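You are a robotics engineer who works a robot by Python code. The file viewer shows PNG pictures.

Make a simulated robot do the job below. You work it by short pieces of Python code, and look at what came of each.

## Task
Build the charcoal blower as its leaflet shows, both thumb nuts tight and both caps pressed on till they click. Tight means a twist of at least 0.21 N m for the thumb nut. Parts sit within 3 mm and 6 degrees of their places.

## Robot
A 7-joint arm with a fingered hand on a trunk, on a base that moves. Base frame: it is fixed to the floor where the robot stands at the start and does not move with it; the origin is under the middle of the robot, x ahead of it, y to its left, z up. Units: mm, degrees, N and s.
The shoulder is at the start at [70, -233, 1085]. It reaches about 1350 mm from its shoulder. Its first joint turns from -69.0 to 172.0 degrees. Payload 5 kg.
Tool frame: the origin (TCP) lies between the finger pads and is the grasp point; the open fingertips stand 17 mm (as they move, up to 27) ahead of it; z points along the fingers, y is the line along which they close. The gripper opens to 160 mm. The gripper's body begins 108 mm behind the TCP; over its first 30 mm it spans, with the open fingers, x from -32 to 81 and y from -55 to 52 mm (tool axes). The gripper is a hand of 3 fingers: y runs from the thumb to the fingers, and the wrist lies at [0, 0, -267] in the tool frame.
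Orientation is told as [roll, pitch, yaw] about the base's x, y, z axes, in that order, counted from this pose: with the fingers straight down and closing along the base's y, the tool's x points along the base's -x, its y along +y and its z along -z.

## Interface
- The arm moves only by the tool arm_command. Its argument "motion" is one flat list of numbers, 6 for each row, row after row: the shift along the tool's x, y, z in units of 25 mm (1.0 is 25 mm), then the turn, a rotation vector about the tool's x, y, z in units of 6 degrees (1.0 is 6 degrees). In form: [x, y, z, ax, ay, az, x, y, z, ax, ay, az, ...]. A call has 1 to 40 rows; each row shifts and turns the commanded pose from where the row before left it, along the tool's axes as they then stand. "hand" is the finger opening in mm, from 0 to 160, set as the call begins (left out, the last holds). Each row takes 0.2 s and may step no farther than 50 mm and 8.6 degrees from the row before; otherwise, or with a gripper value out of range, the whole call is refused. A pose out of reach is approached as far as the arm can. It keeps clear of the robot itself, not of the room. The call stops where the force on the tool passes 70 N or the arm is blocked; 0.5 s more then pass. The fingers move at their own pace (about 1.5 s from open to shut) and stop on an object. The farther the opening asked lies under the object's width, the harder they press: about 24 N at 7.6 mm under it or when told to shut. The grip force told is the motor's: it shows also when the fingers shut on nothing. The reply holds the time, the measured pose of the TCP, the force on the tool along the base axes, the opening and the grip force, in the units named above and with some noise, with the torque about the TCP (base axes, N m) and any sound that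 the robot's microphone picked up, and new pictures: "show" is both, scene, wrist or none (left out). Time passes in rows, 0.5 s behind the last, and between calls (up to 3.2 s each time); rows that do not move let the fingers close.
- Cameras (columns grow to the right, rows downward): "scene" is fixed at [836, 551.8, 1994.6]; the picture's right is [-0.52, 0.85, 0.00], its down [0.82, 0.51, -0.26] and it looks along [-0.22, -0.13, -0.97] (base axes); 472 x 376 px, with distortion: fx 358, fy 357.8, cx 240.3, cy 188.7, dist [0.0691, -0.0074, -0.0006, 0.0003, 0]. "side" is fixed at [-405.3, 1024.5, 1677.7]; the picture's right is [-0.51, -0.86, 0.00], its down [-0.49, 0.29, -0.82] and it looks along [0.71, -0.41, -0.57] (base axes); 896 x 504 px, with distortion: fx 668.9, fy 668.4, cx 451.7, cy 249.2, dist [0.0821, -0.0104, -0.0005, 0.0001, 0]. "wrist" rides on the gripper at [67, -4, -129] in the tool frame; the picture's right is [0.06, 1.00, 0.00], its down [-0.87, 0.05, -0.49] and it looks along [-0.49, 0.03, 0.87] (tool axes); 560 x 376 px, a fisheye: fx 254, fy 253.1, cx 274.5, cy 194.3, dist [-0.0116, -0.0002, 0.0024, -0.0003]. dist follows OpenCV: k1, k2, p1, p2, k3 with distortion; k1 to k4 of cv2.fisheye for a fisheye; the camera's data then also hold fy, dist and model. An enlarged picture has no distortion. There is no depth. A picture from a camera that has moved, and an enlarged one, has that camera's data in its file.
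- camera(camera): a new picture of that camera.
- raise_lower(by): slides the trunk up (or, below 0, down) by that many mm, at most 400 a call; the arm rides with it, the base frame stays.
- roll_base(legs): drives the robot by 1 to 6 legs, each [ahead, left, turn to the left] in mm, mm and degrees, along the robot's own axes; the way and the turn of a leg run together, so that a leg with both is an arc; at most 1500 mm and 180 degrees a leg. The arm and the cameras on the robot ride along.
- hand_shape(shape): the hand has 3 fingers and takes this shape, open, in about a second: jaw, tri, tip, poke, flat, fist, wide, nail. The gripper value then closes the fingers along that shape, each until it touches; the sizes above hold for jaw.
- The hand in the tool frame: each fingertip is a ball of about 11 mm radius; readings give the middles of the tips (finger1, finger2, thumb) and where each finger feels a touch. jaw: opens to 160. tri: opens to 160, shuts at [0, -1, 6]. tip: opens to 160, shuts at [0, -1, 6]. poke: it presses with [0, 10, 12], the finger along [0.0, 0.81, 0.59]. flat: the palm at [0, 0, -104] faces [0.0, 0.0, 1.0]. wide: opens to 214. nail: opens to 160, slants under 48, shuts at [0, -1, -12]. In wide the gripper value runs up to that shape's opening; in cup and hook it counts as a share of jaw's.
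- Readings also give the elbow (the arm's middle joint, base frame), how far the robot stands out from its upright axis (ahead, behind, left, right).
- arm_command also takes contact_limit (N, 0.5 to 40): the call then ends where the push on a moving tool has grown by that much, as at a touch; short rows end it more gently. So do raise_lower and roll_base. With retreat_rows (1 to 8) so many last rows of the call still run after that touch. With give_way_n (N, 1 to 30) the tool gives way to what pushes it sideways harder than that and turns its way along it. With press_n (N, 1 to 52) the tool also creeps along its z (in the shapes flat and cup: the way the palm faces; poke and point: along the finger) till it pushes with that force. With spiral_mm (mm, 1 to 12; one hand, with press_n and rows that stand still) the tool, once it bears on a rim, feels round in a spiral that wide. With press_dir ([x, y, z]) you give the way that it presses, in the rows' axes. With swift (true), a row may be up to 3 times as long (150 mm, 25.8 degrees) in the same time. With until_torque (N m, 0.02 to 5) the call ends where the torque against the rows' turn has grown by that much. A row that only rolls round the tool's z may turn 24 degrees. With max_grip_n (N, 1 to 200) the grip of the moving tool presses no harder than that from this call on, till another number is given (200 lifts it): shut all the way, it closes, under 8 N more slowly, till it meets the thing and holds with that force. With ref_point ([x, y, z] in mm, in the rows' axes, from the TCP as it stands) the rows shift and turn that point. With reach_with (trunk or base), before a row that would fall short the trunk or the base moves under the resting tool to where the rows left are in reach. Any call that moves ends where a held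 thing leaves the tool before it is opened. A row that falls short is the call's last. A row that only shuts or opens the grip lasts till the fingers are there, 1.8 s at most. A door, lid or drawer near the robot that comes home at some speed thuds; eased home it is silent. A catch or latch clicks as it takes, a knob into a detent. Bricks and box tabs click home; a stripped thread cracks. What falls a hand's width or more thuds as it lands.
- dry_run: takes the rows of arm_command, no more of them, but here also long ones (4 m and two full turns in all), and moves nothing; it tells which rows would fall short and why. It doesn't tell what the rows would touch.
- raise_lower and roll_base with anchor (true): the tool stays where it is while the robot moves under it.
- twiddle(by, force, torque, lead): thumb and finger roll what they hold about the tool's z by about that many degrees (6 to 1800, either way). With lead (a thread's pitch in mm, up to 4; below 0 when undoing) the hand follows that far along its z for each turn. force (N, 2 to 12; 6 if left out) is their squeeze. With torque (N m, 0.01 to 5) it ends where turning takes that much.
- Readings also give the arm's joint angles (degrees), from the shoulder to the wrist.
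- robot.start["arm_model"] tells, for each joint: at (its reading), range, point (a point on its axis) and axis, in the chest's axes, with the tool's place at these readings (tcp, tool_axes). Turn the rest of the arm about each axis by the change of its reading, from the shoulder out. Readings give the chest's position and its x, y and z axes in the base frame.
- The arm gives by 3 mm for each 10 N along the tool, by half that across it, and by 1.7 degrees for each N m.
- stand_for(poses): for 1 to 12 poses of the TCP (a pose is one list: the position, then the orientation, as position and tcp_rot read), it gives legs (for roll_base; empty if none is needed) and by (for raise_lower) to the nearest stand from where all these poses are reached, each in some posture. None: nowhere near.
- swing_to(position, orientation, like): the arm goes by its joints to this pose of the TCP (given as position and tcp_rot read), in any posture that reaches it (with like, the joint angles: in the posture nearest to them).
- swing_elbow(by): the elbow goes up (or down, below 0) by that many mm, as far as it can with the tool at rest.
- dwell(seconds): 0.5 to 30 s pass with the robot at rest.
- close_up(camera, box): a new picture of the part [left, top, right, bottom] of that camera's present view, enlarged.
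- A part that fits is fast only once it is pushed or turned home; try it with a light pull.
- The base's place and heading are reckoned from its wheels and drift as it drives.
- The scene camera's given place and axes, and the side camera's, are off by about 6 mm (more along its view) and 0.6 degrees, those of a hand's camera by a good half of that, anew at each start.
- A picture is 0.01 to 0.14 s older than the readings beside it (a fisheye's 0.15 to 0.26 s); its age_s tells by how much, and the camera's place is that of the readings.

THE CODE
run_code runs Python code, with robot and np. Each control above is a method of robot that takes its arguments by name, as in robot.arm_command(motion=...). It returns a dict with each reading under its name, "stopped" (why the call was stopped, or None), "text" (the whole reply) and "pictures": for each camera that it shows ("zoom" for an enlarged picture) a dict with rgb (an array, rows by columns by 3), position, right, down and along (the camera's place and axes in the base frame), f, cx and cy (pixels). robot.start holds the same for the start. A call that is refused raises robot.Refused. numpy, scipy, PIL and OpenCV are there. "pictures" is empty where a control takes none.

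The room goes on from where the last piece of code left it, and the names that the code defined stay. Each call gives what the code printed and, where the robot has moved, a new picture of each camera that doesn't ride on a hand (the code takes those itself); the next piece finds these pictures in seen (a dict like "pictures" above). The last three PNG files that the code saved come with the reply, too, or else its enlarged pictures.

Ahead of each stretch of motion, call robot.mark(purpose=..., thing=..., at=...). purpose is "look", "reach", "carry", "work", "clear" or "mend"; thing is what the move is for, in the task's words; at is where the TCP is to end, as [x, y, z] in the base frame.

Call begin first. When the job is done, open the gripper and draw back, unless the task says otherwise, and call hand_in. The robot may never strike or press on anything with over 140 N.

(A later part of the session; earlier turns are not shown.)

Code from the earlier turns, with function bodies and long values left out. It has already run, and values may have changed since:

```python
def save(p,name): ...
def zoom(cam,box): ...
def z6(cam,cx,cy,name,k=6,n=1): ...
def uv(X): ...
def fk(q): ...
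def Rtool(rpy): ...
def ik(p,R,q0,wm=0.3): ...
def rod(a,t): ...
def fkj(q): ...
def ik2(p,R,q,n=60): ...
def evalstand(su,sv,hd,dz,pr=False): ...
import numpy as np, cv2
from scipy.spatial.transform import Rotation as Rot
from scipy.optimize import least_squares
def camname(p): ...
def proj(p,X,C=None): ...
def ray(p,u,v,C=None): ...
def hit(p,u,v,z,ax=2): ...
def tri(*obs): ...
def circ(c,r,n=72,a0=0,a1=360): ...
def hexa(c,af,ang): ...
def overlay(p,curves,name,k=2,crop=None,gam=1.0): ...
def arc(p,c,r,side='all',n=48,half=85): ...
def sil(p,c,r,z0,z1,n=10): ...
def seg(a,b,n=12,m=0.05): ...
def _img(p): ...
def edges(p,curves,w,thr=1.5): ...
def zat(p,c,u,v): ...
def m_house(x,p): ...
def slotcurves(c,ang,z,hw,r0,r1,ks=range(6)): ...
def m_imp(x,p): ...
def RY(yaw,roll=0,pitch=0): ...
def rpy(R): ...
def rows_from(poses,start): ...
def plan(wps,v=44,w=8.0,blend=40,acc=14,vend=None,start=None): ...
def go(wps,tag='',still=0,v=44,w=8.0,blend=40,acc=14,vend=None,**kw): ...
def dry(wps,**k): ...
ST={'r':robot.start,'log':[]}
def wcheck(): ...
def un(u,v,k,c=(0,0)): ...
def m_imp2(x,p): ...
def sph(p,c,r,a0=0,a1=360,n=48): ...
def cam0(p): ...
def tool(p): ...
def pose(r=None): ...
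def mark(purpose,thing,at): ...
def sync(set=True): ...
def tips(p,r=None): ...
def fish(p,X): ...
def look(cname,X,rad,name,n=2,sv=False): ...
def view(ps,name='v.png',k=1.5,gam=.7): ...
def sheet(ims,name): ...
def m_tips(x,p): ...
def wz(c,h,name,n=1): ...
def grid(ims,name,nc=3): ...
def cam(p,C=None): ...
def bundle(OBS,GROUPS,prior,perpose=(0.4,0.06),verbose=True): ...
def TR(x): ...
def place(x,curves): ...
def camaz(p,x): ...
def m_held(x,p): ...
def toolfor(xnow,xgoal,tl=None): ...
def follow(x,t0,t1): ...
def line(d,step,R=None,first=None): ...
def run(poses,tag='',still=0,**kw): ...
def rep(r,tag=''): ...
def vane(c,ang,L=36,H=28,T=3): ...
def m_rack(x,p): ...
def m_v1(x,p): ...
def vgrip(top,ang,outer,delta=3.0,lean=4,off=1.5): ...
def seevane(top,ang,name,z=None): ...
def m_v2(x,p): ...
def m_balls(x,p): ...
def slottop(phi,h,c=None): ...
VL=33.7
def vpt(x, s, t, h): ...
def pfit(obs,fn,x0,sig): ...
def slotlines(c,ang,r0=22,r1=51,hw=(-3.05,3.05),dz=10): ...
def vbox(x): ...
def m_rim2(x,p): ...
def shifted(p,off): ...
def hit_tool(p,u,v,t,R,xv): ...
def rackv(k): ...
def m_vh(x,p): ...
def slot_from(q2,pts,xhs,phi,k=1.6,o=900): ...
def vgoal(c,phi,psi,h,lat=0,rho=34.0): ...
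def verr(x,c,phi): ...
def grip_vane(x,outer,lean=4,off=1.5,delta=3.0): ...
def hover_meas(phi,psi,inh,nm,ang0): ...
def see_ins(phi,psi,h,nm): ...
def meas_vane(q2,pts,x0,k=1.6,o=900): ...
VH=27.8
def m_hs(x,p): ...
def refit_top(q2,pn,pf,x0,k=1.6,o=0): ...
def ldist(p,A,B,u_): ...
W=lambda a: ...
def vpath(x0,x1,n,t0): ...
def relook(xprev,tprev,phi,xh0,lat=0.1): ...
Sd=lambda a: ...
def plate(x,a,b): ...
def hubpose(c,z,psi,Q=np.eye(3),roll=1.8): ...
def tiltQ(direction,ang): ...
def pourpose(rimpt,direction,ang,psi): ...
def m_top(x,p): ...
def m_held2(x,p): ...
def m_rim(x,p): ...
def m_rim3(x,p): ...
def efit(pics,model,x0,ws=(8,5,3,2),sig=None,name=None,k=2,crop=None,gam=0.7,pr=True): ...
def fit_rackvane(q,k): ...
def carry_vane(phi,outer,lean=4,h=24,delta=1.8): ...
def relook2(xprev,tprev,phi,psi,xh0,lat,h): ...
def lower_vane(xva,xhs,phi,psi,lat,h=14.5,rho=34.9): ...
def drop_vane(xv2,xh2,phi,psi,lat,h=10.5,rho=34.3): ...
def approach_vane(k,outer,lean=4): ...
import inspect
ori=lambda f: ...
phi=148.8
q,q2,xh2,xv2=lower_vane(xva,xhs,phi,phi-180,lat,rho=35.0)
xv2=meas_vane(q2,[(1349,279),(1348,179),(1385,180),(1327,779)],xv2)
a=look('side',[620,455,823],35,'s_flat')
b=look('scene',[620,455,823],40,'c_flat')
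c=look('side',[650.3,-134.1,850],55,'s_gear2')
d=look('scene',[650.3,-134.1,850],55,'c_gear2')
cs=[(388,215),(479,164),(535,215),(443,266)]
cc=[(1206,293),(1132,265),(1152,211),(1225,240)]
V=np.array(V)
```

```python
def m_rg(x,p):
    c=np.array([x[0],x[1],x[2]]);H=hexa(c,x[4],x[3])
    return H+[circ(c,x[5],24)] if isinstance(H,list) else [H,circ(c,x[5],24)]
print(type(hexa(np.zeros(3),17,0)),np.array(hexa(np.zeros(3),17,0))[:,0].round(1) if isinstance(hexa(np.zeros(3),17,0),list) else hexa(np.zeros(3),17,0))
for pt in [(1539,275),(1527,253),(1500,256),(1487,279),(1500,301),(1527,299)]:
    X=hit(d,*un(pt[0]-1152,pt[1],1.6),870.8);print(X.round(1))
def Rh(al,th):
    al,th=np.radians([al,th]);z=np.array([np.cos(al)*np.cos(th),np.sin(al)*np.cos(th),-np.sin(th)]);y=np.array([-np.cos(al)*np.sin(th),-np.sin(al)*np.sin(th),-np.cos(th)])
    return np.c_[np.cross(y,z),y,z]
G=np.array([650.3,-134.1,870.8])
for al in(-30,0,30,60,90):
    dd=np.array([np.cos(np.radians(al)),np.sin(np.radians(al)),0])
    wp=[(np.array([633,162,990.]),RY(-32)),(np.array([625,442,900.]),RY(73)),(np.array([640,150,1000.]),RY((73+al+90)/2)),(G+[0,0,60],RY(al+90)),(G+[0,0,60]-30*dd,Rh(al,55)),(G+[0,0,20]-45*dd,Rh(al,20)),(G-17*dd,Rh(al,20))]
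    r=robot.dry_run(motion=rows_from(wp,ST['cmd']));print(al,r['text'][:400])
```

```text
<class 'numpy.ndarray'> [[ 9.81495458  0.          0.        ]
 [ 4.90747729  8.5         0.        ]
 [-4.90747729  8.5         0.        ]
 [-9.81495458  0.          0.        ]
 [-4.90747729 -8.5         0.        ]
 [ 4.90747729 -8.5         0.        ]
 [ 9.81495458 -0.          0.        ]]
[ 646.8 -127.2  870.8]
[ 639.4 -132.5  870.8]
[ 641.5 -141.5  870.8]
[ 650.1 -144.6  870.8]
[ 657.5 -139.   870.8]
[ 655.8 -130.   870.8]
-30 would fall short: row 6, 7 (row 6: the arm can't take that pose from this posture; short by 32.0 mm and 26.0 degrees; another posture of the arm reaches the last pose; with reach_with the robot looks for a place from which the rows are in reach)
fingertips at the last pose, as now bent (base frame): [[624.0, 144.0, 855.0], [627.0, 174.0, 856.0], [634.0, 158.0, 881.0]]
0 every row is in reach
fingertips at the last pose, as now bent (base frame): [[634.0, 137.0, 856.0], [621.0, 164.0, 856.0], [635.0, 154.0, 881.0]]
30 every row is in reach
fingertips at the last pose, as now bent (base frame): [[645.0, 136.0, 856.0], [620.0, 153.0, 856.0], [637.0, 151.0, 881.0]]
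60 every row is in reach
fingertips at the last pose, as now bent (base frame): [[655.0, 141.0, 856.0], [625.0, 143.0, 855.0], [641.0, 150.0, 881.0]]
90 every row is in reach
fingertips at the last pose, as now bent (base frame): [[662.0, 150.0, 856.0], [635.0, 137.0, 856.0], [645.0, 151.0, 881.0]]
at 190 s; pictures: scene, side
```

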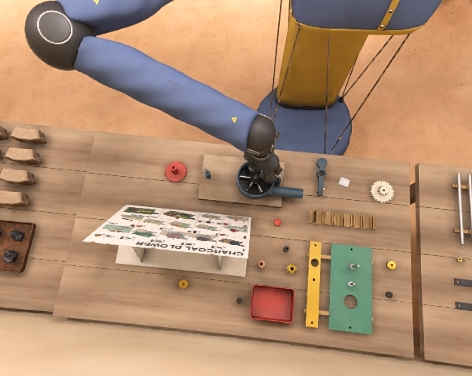

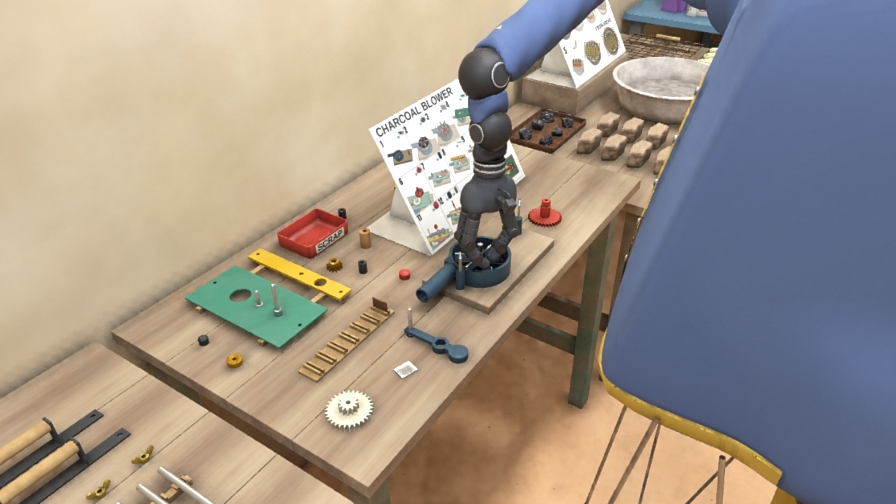

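```python
FV=np.array([625.6,444.5,821.5]);p,R=ST['cmd']
mark('clear','vane',[628,230,985])
r=go([(p+[0,0,45],R),(np.array([630,175,985.]),RY(-25)),(np.array([628,250,985.]),RY(-5))],blend=[20,30])
r=robot.hand_shape(shape='nail');rep(r)
hov=FV+[0,0,32]
mark('mend','vane lying on the table',hov)
r=go([(np.array([626,400,965.]),RY(50)),(hov+[0,0,50],RY(72.9)),(hov,RY(72.9))],blend=[40,30],still=2,hand=38);sync()
print(r['fingertips'])
q=look('wrist',FV,45,'wf');a=look('side',FV+[0,0,15],45,'sf')
sheet([overlay(q,[],None,1.6,None,.7),overlay(a,[],None,1.7,(200,0,700,506),.6)],'o1.png')
```

```text
t 192.2 p [627.5 251.1 984.4] rpy [ 0.  0. -5.] F [0.1 0.  0.2] T [-0.02  0.01  0.01] w 6.1 g 0.1  []
 t 193.1 p [627.7 250.9 984.2] rpy [ 0.1  0.  -5. ] F [ 0.4 -0.4  0.7] T [0.07 0.   0.02] w 159.7 g 0.1  []
 t 196.7 p [625.2 447.  852.5] rpy [-0.1 -0.1 72.7] F [ 0.3 -0.   0.5] T [ 0.01  0.02 -0.01] w 38.4 g 0.0  ['mean force: [0.31, -0.06, -0.05]']
true [626.4 445.8 852.7] [ 0.06  0.11 72.75] -cmd [ 0.8  1.3 -0.8] -read [ 1.2 -1.2  0.2]
[[15.5, 30.3, -11.9], [-15.1, 30.3, -12.4], [0.7, -30.6, -12.3]]
at 197 s; pictures: scene, side, o1.png
```

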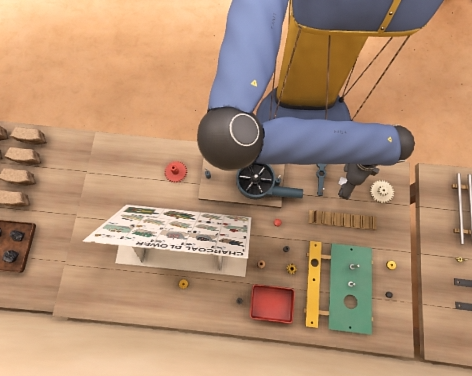

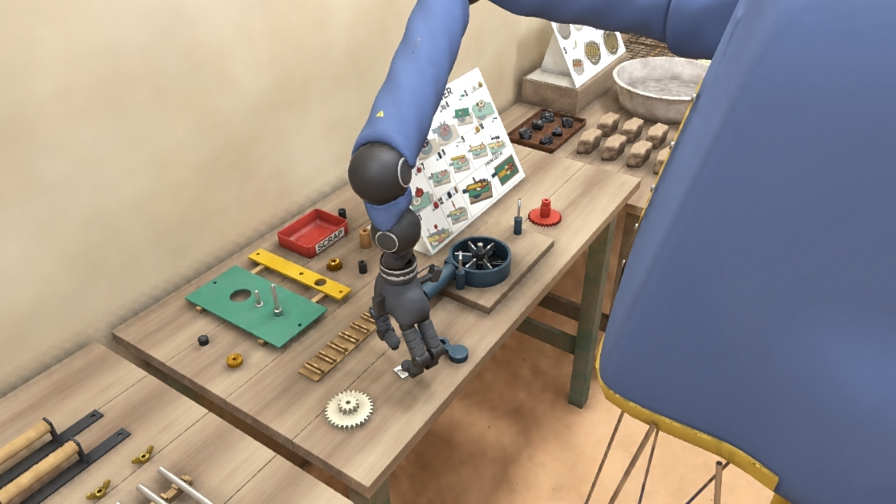

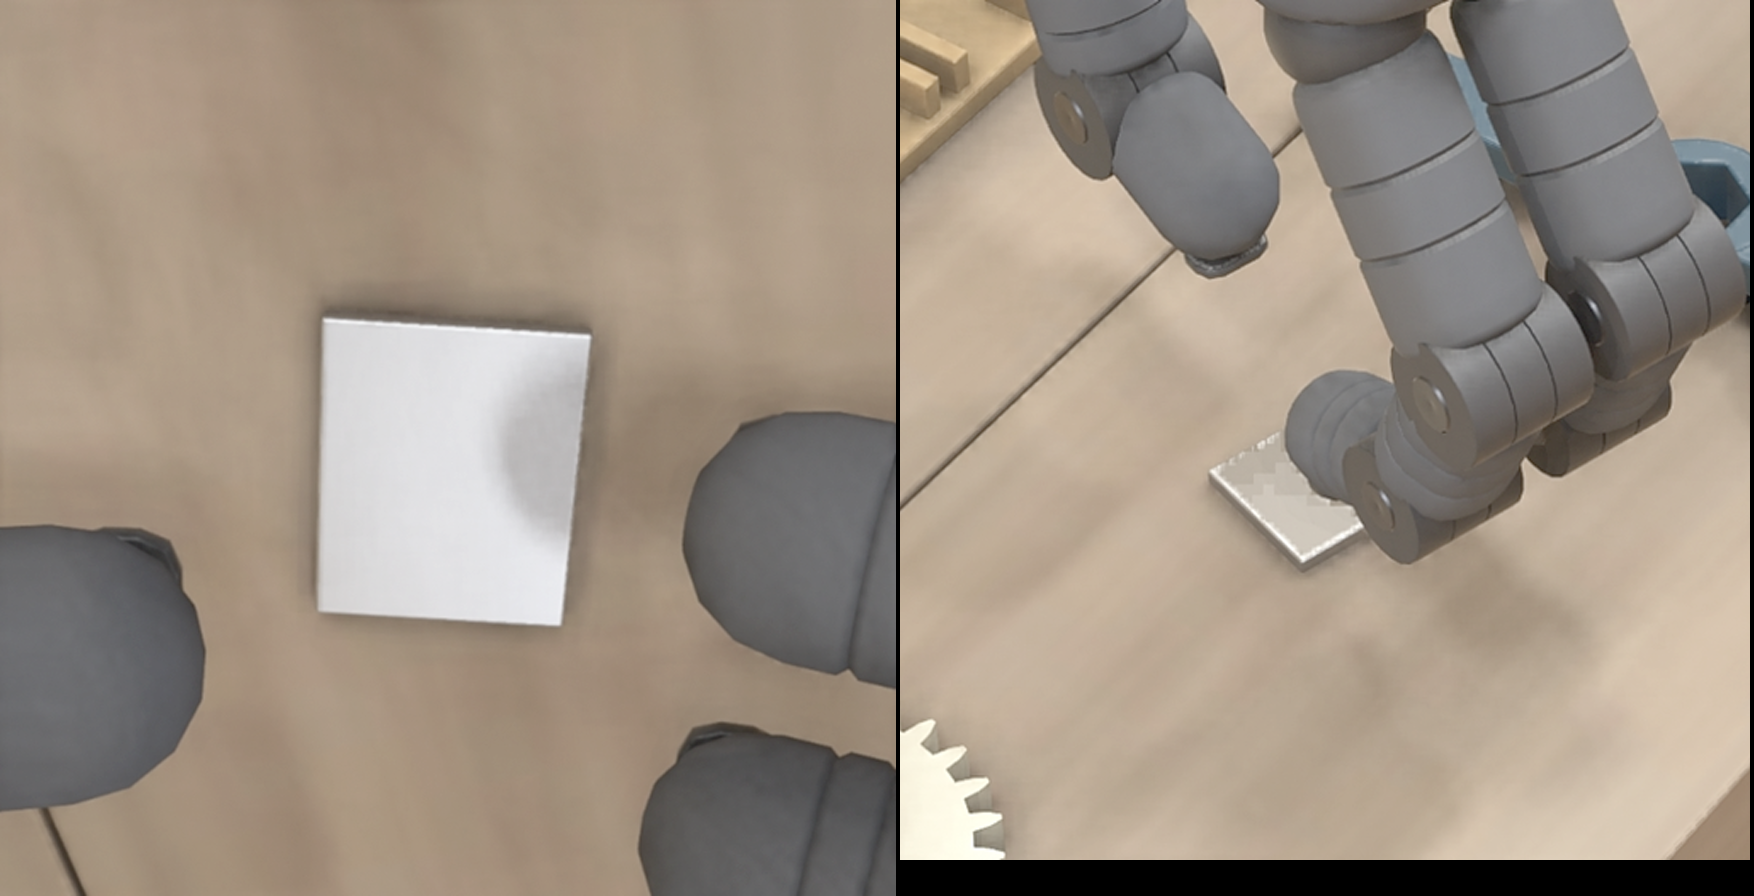

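```python
def flatfit(q,pts,z,k=1.6,o=0):
    V=np.array([hit(q,*un(u-o,v,k),z) for u,v in pts]) # TL,TR,BR,BL
    ang=np.degrees(np.arctan2(*(V[3]-V[0]+V[2]-V[1])[1::-1]))
    print(V.mean(0).round(2),[np.linalg.norm(V[i]-V[i-1]).round(1) for i in range(4)],ang.round(2));return V.mean(0),ang
cV,aV=flatfit(q,[(324,319),(591,333),(561,625),(318,610)],824.4)
t,R=tool(q);print('in tool',((cV-t)@R).round(1))
T=tips(q);print(np.array(T).round(1))
sheet([overlay(q,[sph(q,c_,r_) for c_,r_ in zip(T,(10.3,10.3,11.7))],None,1.6,None,.7)],'o1.png')
```

```text
[625.79 444.15 824.4 ] [33.0, 27.0, 33.4, 27.1] 72.76
in tool [ 1.7  0.1 28.3]
[[592.9 440.  864.6]
 [601.9 469.2 865.1]
 [655.4 436.  864.9]]
at 197 s; pictures: o1.png
```

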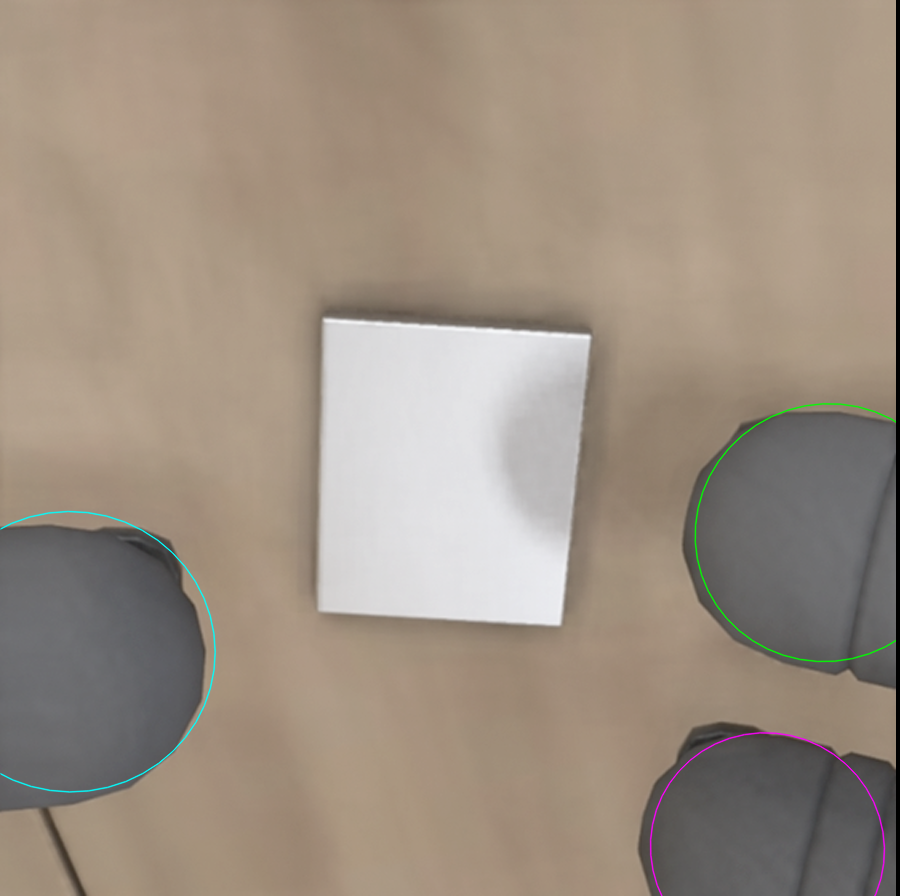

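```python
Rn=RY(aV);tg=np.r_[cV[:2],825.0]+Rn@[0.2,0.6,0]
mark('reach','vane lying on the table',tg)
r=go([(tg+[0,0,12],Rn),(tg,Rn)],v=12,blend=5)
r=run([],still=6,press_n=3)
r=run([],still=10,press_n=3,hand=0,max_grip_n=5)
print(r['text'][:900])
sync(False)
q=look('wrist',cV,40,'wf');a=look('side',FV+[0,0,15],45,'sf')
sheet([overlay(q,[],None,1.6,None,.7),overlay(a,[],None,1.7,(200,0,700,506),.6)],'o1.png')
```

```text
t 198.1 p [625.2 446.7 825.2] rpy [-0.1 -0.1 72.6] F [ 0.3 -0.7  1. ] T [ 0.01 -0.   -0.01] w 38.4 g 0.2  []
 t 199.6 p [624.4 446.6 819.9] rpy [-0.1 -0.1 72.7] F [ 0.9 -0.3 -0.2] T [0.01 0.03 0.  ] w 38.4 g 0.0  ['mean force: [0.22, -0.04, -0.08]']
 t 203.4 p [624.5 446.6 819.6] rpy [-0.1 -0.1 72.6] F [ 1.  -1.1  3.3] T [-0.   -0.03  0.01] w 18.4 g 4.8  ['mean force: [0.54, -0.38, 3.42]', 'touch: [[14.0, 12.1, -2.0], [-15.2, 12.0, -1.9], [-1.1, -16.3, -2.2]]']
t: 203.4
position: [371.1, 669.2, 819.6]
tcp_rot: [-0.1, -0.1, 97.9]
contact_force: [1.4, -0.5, 3.3]
mean force: [0.54, -0.38, 3.42]
torque: [0.01, -0.03, 0.01]
grip_width: 18.4
grasp_force: 4.8
shape: nail
fingertips: [[14.4, 18.4, -11.7], [-15.1, 18.6, -10.9], [0.9, -24.0, -13.2]]
touch: [[14.0, 12.1, -2.0], [-15.2, 12.0, -1.9], [-1.1, -16.3, -2.2]]
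joint angles: [89.0, 12.9, -120.6, 116.5, -62.4, -14.4, 30.6]
elbow: [626.4, 396.3, 1380.7]
joints allow a turn about the tool's z of: [140.0, -210.0]
trunk travel left (down, up): [-800.0, 140.0]
robot x, y, heading: [-74.7, 387.3, 28.2]
stands out: [712.0, 280.0, 280.0, 419.0]
chest position: [-70.3, 389.2, 1409.7]
chest axes: [[0.8812, 0.4728, -0.0044], [-0.4728, 0.8812, 0.0022], [0.0049, 0.0002, 1.0]]
true [624.7 445.  818.8] [ 0.09  0.01 72.65] -cmd [ 0.2  0.9 -0.6] -read [ 0.2 -1.7 -0.8]
at 203 s; pictures: scene, side, o1.png
```

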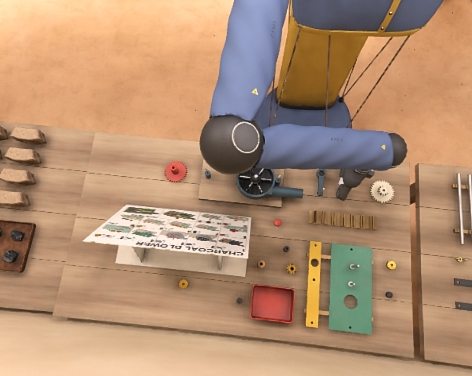

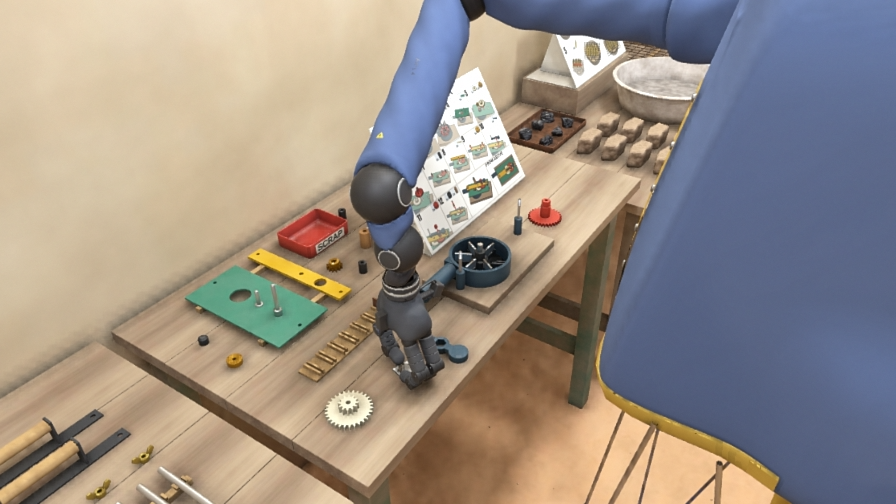

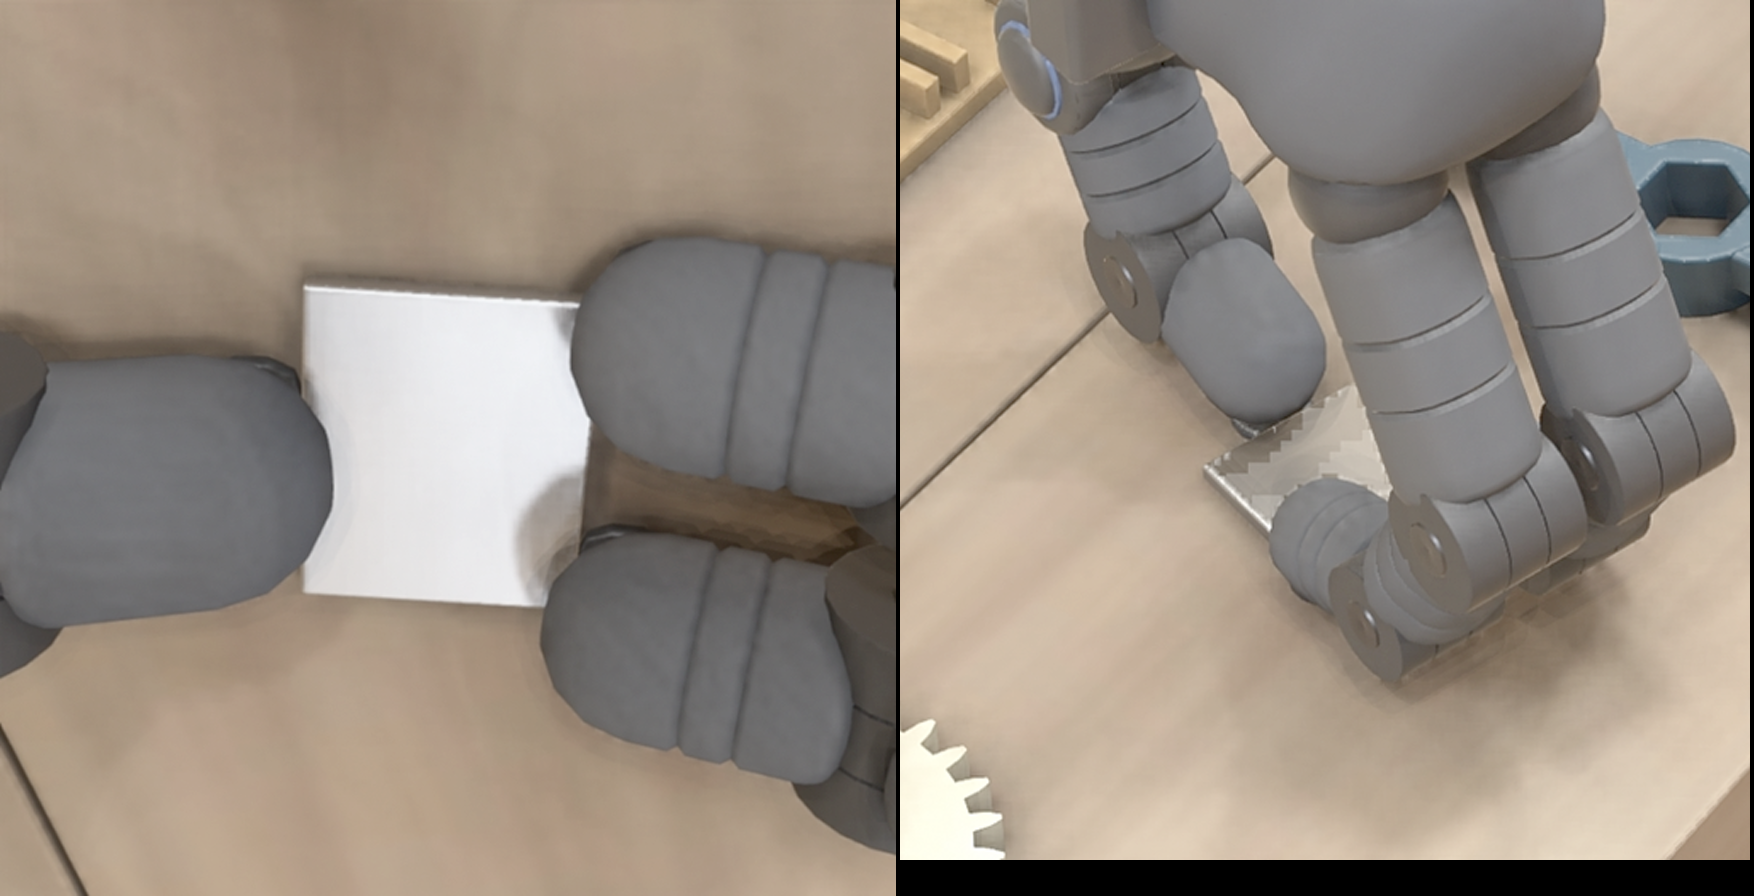

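```python
p,R=ST['cmd']
mark('carry','vane',p+[0,0,28])
r=run([(p+[0,0,z],R) for z in(3,7,13,21,28)],still=1);sync()
t,R=ST['true']
q=look('wrist',t+R@[0,0,-3],40,'wf');a=look('side',t,45,'sf')
sheet([overlay(q,[],None,1.6,None,.7),overlay(a,[],None,1.7,(200,0,700,506),.6)],'o1.png')
```

```text
t 204.9 p [624.  445.9 847.5] rpy [-0.1 -0.1 72.7] F [ 0.   0.  -0.4] T [ 0.    0.   -0.04] w 18.0 g 4.6  ['touch: [[14.5, 12.4, -2.9], [-15.7, 11.7, -2.0], [-1.1, -16.7, -0.9]]']
true [624.9 442.2 846.5] [ 0.08  0.04 72.7 ] -cmd [ 0.5 -1.8 -0.9] -read [ 0.9 -3.6 -1. ]
at 205 s; pictures: scene, side, o1.png
```

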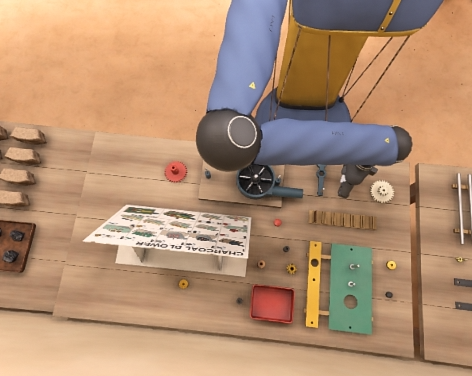

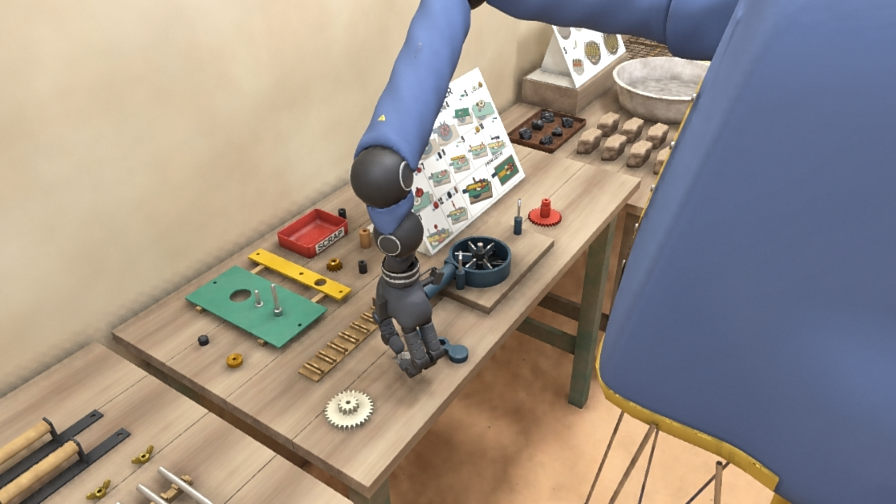

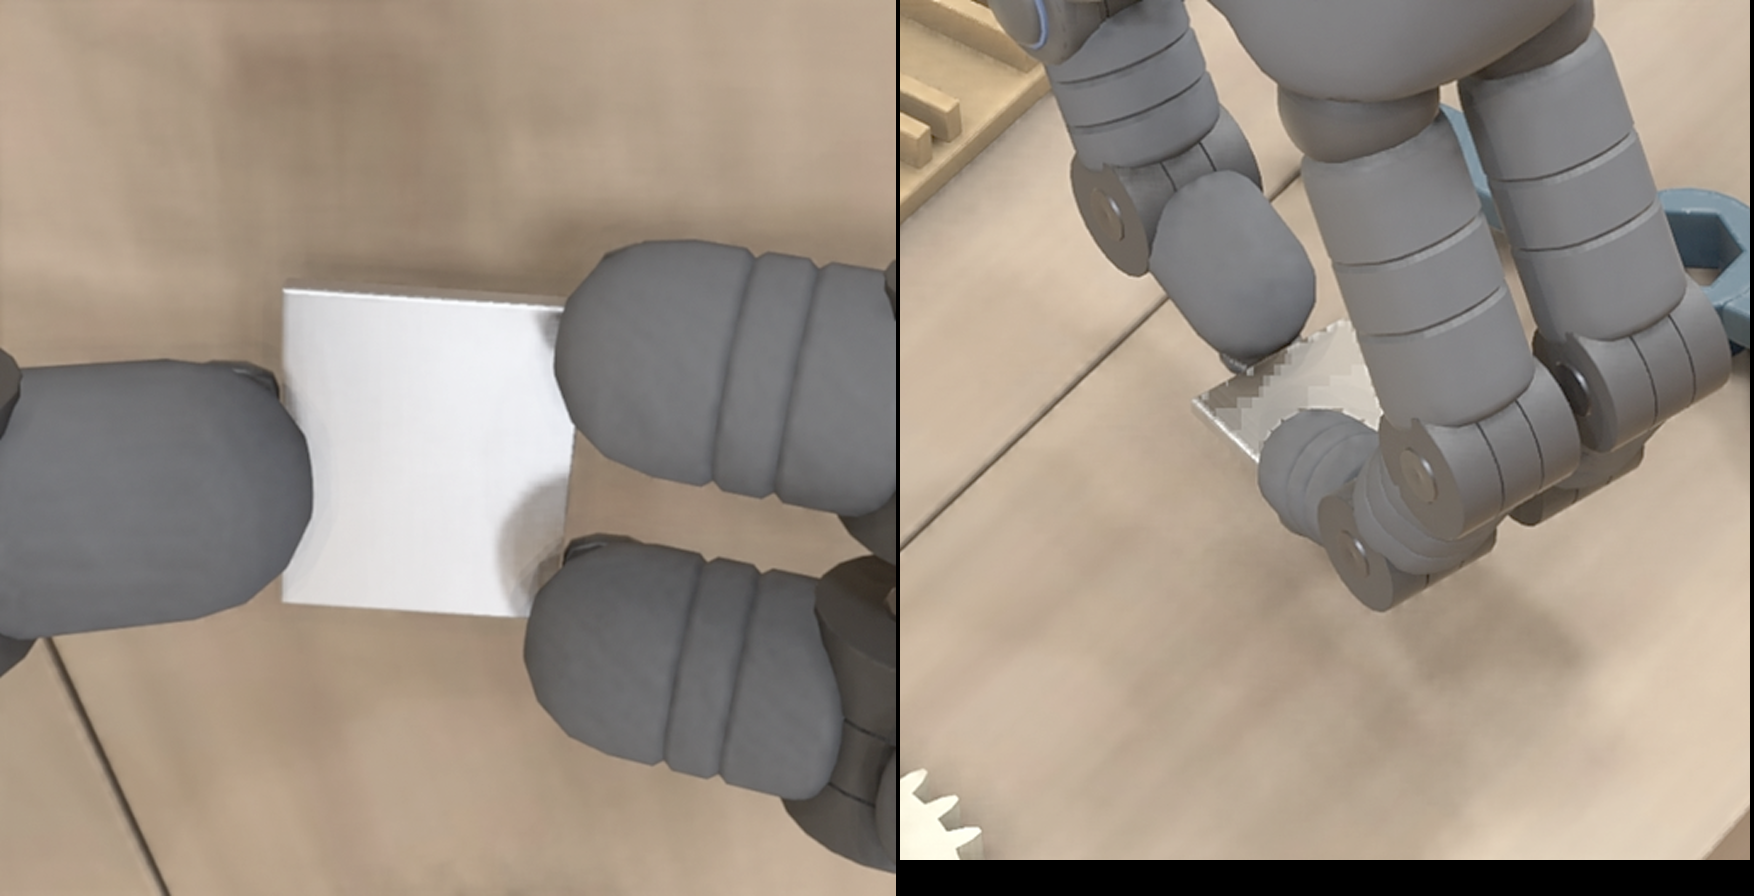

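```python
def flat_inhand(q,pts,k=1.6,o=0,x0=None):
    # pts: TL, BL, point on top edge, point on bottom edge, points on right edge
    t,R=tool(q)
    def cor(x):
        Q=R@Rot.from_euler('xyz',[x[4],x[5],x[3]],degrees=True).as_matrix();c=t+R@x[:3]
        return [c+Q@[a*VL/2*.99,b*VH/2*.98,0] for a,b in((1,-1),(-1,-1),(-1,1),(1,1))]
    U=[np.array(un(u-o,v,k)) for u,v in pts]
    def dl(P_,a,b): d=(b-a)/np.linalg.norm(b-a);return (P_-a)@[-d[1],d[0]]
    def f(x):
        C=proj(q,np.array(cor(x)))
        return np.r_[U[0]-C[0],U[1]-C[1],dl(U[2],C[0],C[3]),dl(U[3],C[1],C[2]),[dl(u,C[2],C[3]) for u in U[4:]],(x-[0,-2,-4.5,0,0,0])/[3,3,1,3,1.5,1.5]]
    s=least_squares(f,[0,-2,-4.5,0,0,0]);print(s.x.round(2),s.fun.round(1));return s.x
FH=flat_inhand(q,[(284,289),(283,602),(560,306),(527,617),(575,430),(566,540)])
AL=40;G=np.array([649.3,-135.0,870.8]);dA=np.array([np.cos(np.radians(AL)),np.sin(np.radians(AL)),0])
Rg=RY(AL+90);hov=G-4.5*dA+[0,0,48]-Rg@FH[:3]
p,R=ST['cmd']
mark('carry','vane',hov)
r=go([(p+[0,0,45],R),(np.array([595,300,965.]),RY(85)),(np.array([592,10,965.]),RY(115)),(hov+[-10,5,40],Rg),(hov,Rg)],blend=[25,70,60,25],acc=9,v=40,still=2);sync()
t,R=ST['true']
q=look('wrist',G+[0,0,5],55,'wg');a=look('side',G+[0,0,20],50,'sg')
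sheet([overlay(q,[],None,1.6,None,.7),overlay(a,[],None,1.7,(200,0,700,506),.6)],'o1.png')
```

```text
[-0.33 -2.22 -4.5   0.02 -0.1   0.01] [ 0.3  0.3 -0.5 -0.3 -0.2  0.1 -0.8  1.  -0.1 -0.1  0.   0.  -0.1  0. ]
 t 210.0 p [ 646.1 -136.1  912.6] rpy [ -0.2  -0.1 130.1] F [ 0.5 -0.1  0. ] T [0.04 0.01 0.  ] w 17.5 g 5.5  ['mean force: [0.02, -0.18, -0.32]', 'touch: [[14.1, 12.1, -1.1], [-13.1, 12.0, -1.3], [-1.7, -15.8, -1.8]]']
true [ 644.5 -138.   911.6] [ -0.2   -0.06 130.08] -cmd [ 0.1  1.6 -2.8] -read [-1.6 -1.9 -1. ]
at 210 s; pictures: scene, side, o1.png
```

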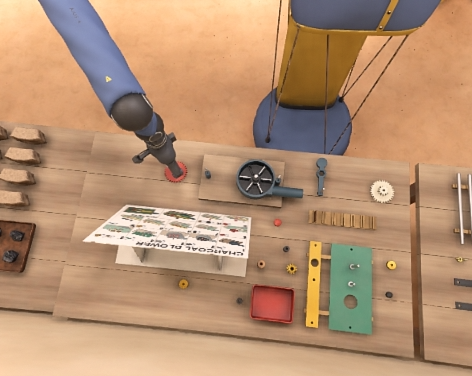

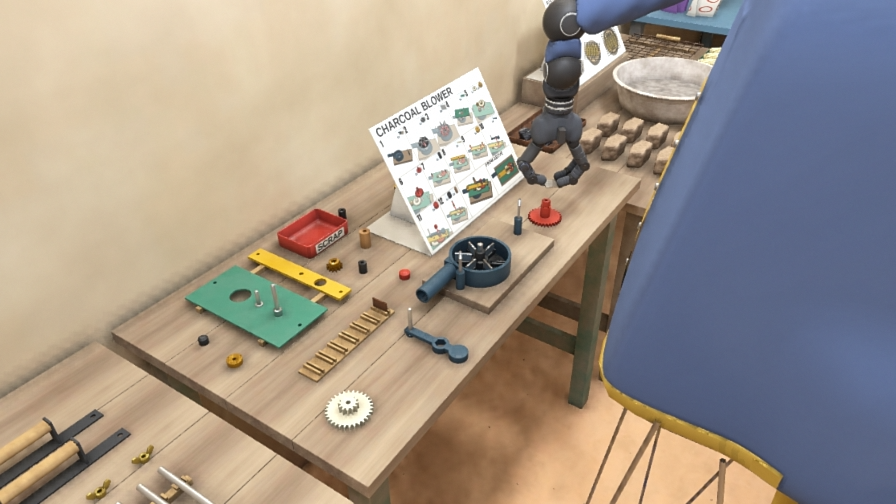

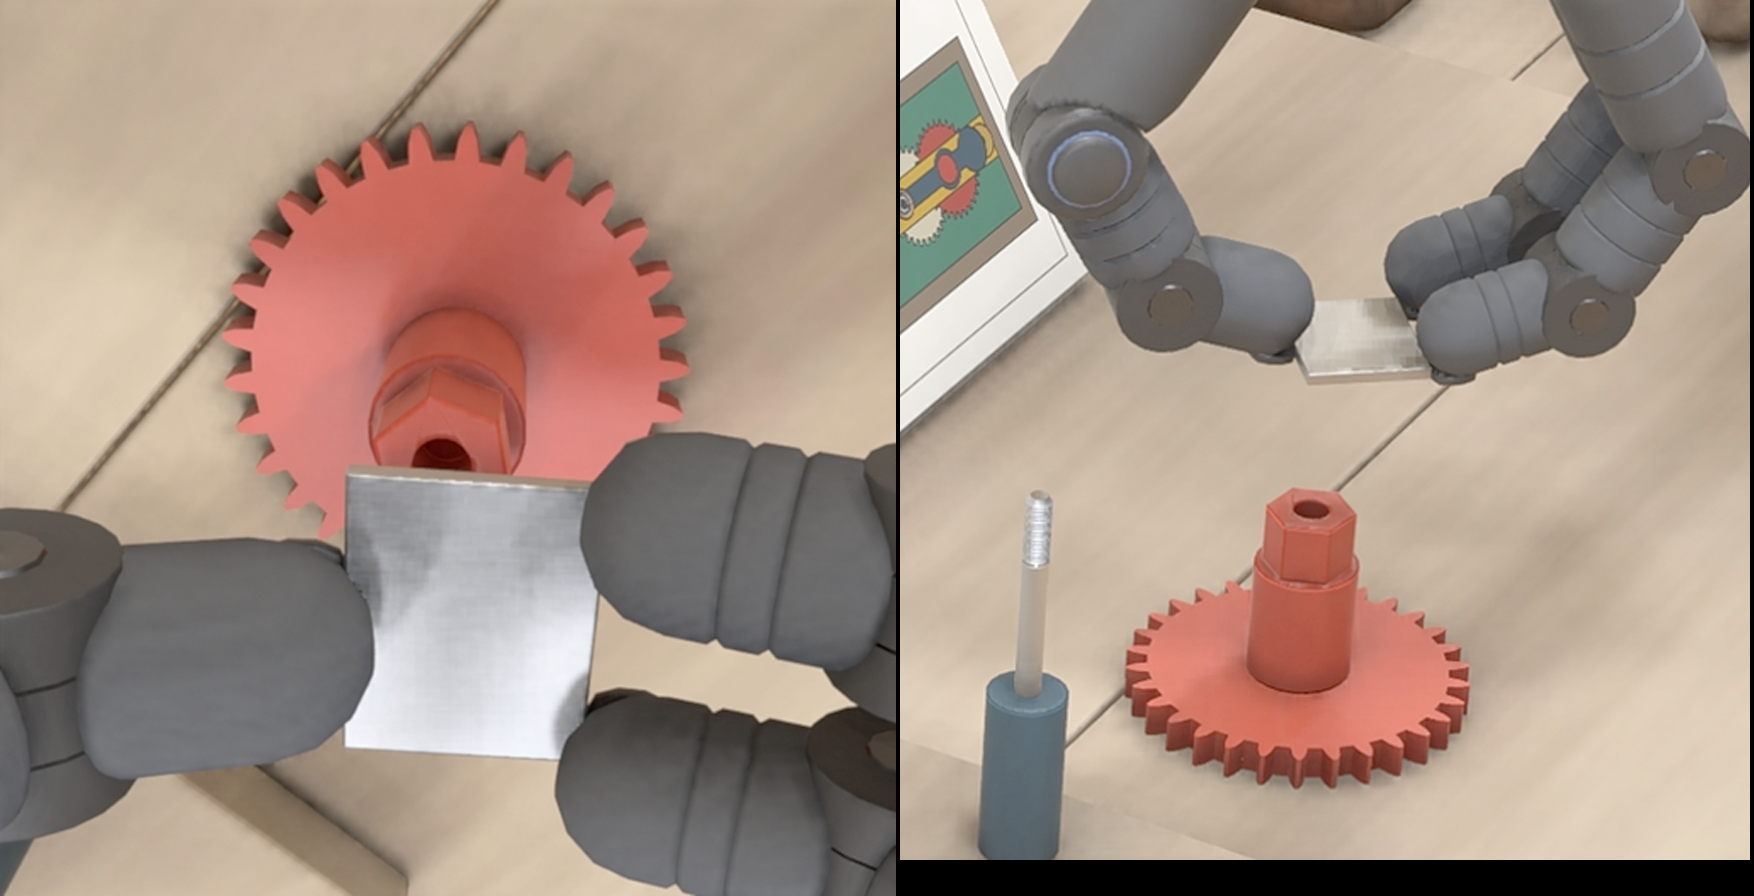

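```python
def m_rg(x,p):
    # u,v,ztop,ang,af,rb,rh,dh,dd
    c=np.array(x[:3]);H=hexa(c,x[4],x[3]);out=[]
    az=np.degrees(np.arctan2(*(cam(p)[0][:2]-c[:2])[::-1])) if False else None
    C=cam(p)[0];az=np.degrees(np.arctan2(C[1]-c[1],C[0]-c[0]))
    for i in range(6):
        m=(H[i]+H[i+1])/2-c;a_=np.degrees(np.arctan2(m[1],m[0]))
        if not p.get('iswrist') or abs((a_-az+180)%360-180)<65: out.append(seg(H[i],H[i+1],8,.12))
    out.append(circ(c,x[5],24,az-(80 if p.get('iswrist') else 180),az+(80 if p.get('iswrist') else 180)))
    out.append(circ(c-[0,0,x[7]],x[6],24,az-90,az+90));out.append(circ(c-[0,0,x[8]],x[6],24,az-70,az+70))
    return out
print(cam(q))
q['iswrist']=True
x0=[649.3,-135.0,870.8,17,17,3.5,10.6,13,42]
sheet([overlay(q,m_rg(x0,q),None,3.4,(150,150,410,410),.7),overlay(a,m_rg(x0,a),None,3.4,(320,250,580,506),.6)],'o1.png')
```

```text
(array([ 687.32066361, -188.48073528, 1040.34333222]), array([[-0.72118232, -0.60489386, -0.33763808],
       [-0.69269825,  0.62400134,  0.36165102],
       [-0.00807387,  0.49469763, -0.86902765]]))
at 210 s; pictures: o1.png
```

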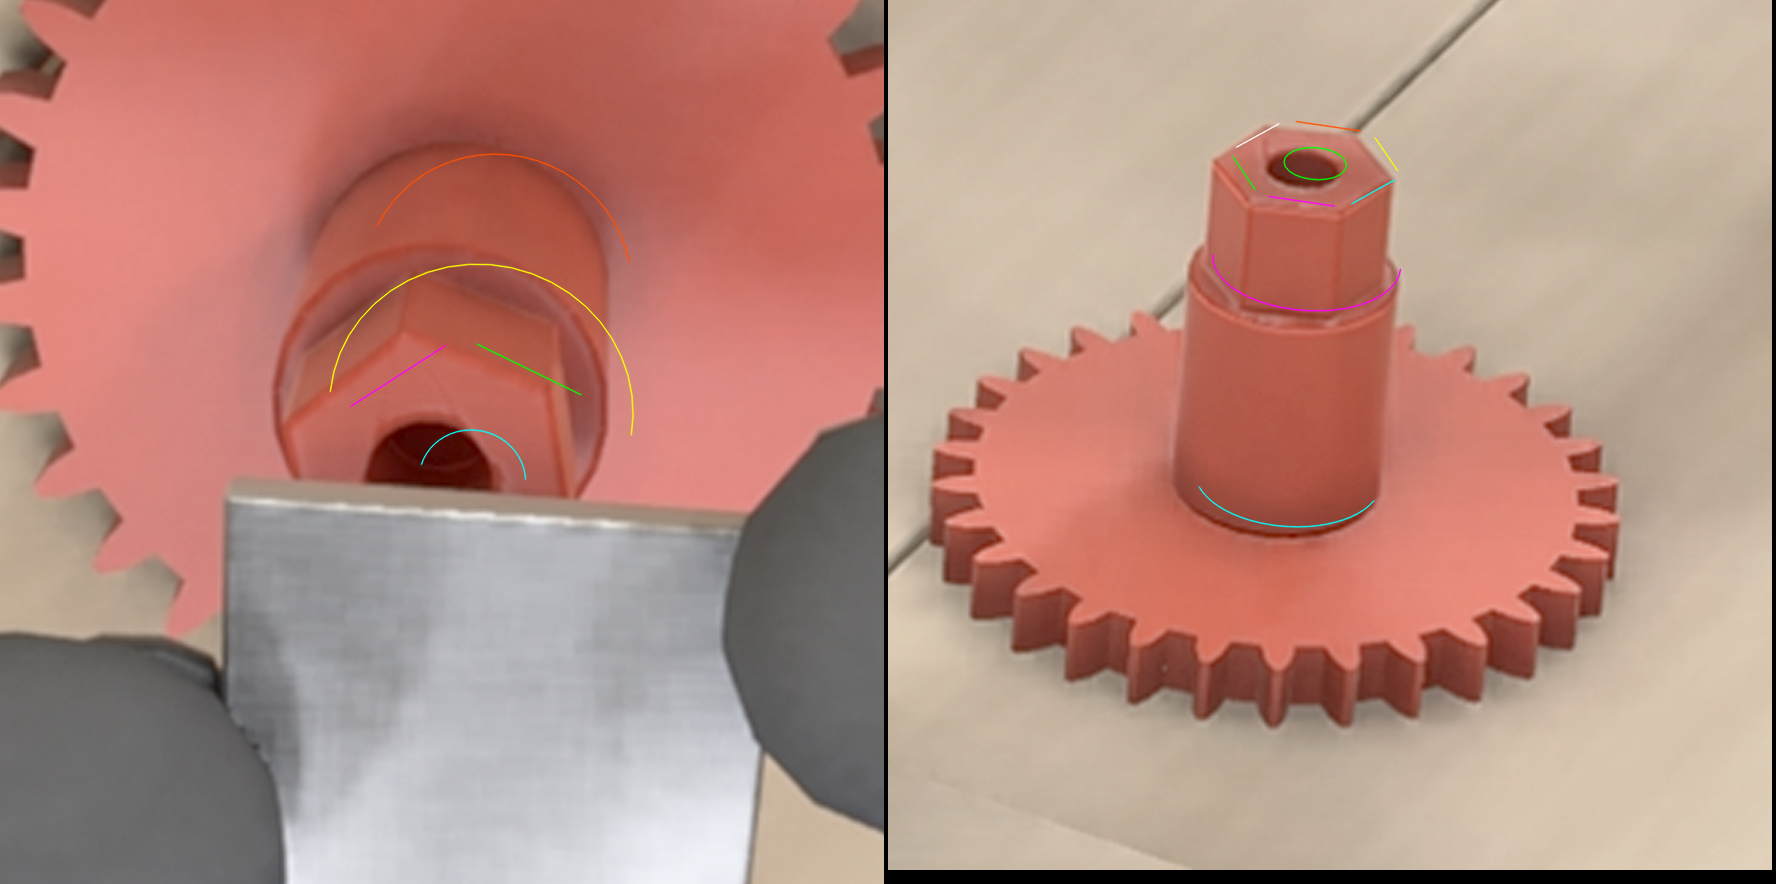

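```python
xs=efit([a],m_rg,[650.4,-134.6,870.8,17,17.8,4.2,11.6,14,42],ws=(4,3,2),sig=[1,.3,.3,5,2,2,2,3,3])
xg=efit([q],m_rg,[651.6,-133.6,870.8,*xs[3:]],ws=(6,4,3,2),sig=[3,3,.5,2,.2,.2,.2,.3,.3])
sheet([overlay(q,m_rg(xg,q),None,3.4,(150,150,410,410),.7),overlay(a,m_rg(xs,a),None,3.4,(320,250,580,506),.6)],'o1.png')
FH=flat_inhand(q,[(348,475),(346,746),(585,490),(556,758),(597,610),(588,690)])
```

```text
fit [ 650.4  -134.19  870.18   20.22   17.39    3.94   11.9    14.03   42.03] n 115 med 0.25 inl 0.93
fit [ 651.26 -132.85  870.69   20.38   17.27    4.17   11.84   14.1    41.93] n 88 med 0.25 inl 0.9
[-0.36 -2.35 -4.17  0.33  0.48 -0.24] [ 0.3  0.2  0.   0.  -0.2 -0.  -0.2 -0.1 -0.1 -0.1  0.3  0.1  0.3 -0.2]
at 210 s; pictures: o1.png
```

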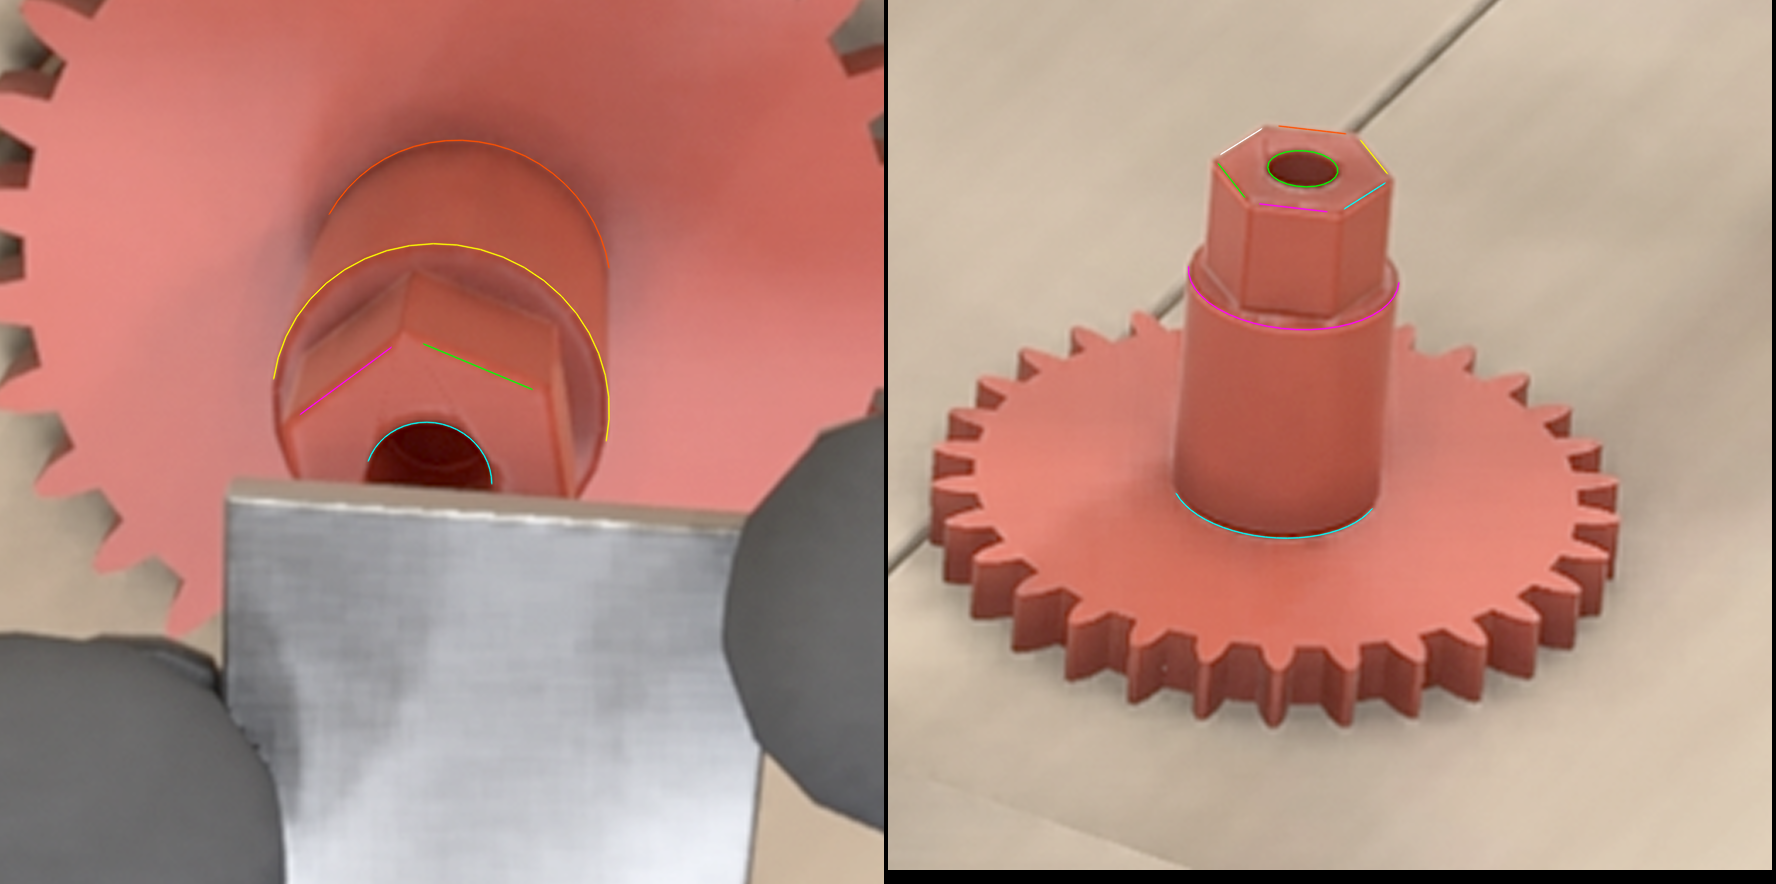

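```python
t,R=tool(q);ST['cmd']=(t,ST['cmd'][1]);G=np.array(xg[:3])
tg=G-5.2*dA+[0,0,2.9]-Rg@FH[:3]
mark('carry','vane',tg)
r=go([(tg+[0,0,20],Rg),(tg+[0,0,4],Rg)],v=14,blend=10,still=1)
t1,R1=pose();sync(False)
q=look('wrist',G+[0,0,-10],45,'wg');q['iswrist']=True;a=look('side',G+[0,0,5],40,'sg')
t,R=tool(q);xg1=np.array(xg);
def m_rg2(x,p):
    c=np.array(x[:3]);C=cam(p)[0];az=np.degrees(np.arctan2(C[1]-c[1],C[0]-c[0]))
    return [circ(c-[0,0,41.93],11.84,24,az-65,az+65)]
xg1=efit([q],m_rg2,xg[:3],ws=(8,5,3,2),sig=[3,3,1])
cv=t+R@FH[:3];print('vane rel gear: along',(cv-xg1)@dA,'lat',(cv-xg1)@[-dA[1],dA[0],0],'gap',cv[2]-2.9-xg1[2])
sheet([overlay(q,m_rg2(xg1,q),None,1.6,None,.7),overlay(a,[],None,1.7,(200,0,700,506),.6)],'o1.png')
```

```text
t 211.4 p [ 645.7 -136.9  874.2] rpy [ -0.2  -0.1 130.1] F [ 0.5  0.2 -0.7] T [ 0.02  0.04 -0.02] w 17.5 g 5.1  ['touch: [[13.7, 12.1, -1.4], [-12.9, 12.2, -1.8], [-2.4, -16.0, -1.9]]']
true [ 646.1 -138.   874. ] [ -0.14  -0.   130.08] -cmd [ 0.4 -0.   0.6] -read [ 0.4 -1.1 -0.2]
fit [ 651.   -133.18  870.62] n 24 med 0.27 inl 0.83
vane rel gear: along -4.507398455133918 lat -0.1734359125586609 gap 4.654779827705511
at 211 s; pictures: scene, side, o1.png
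```

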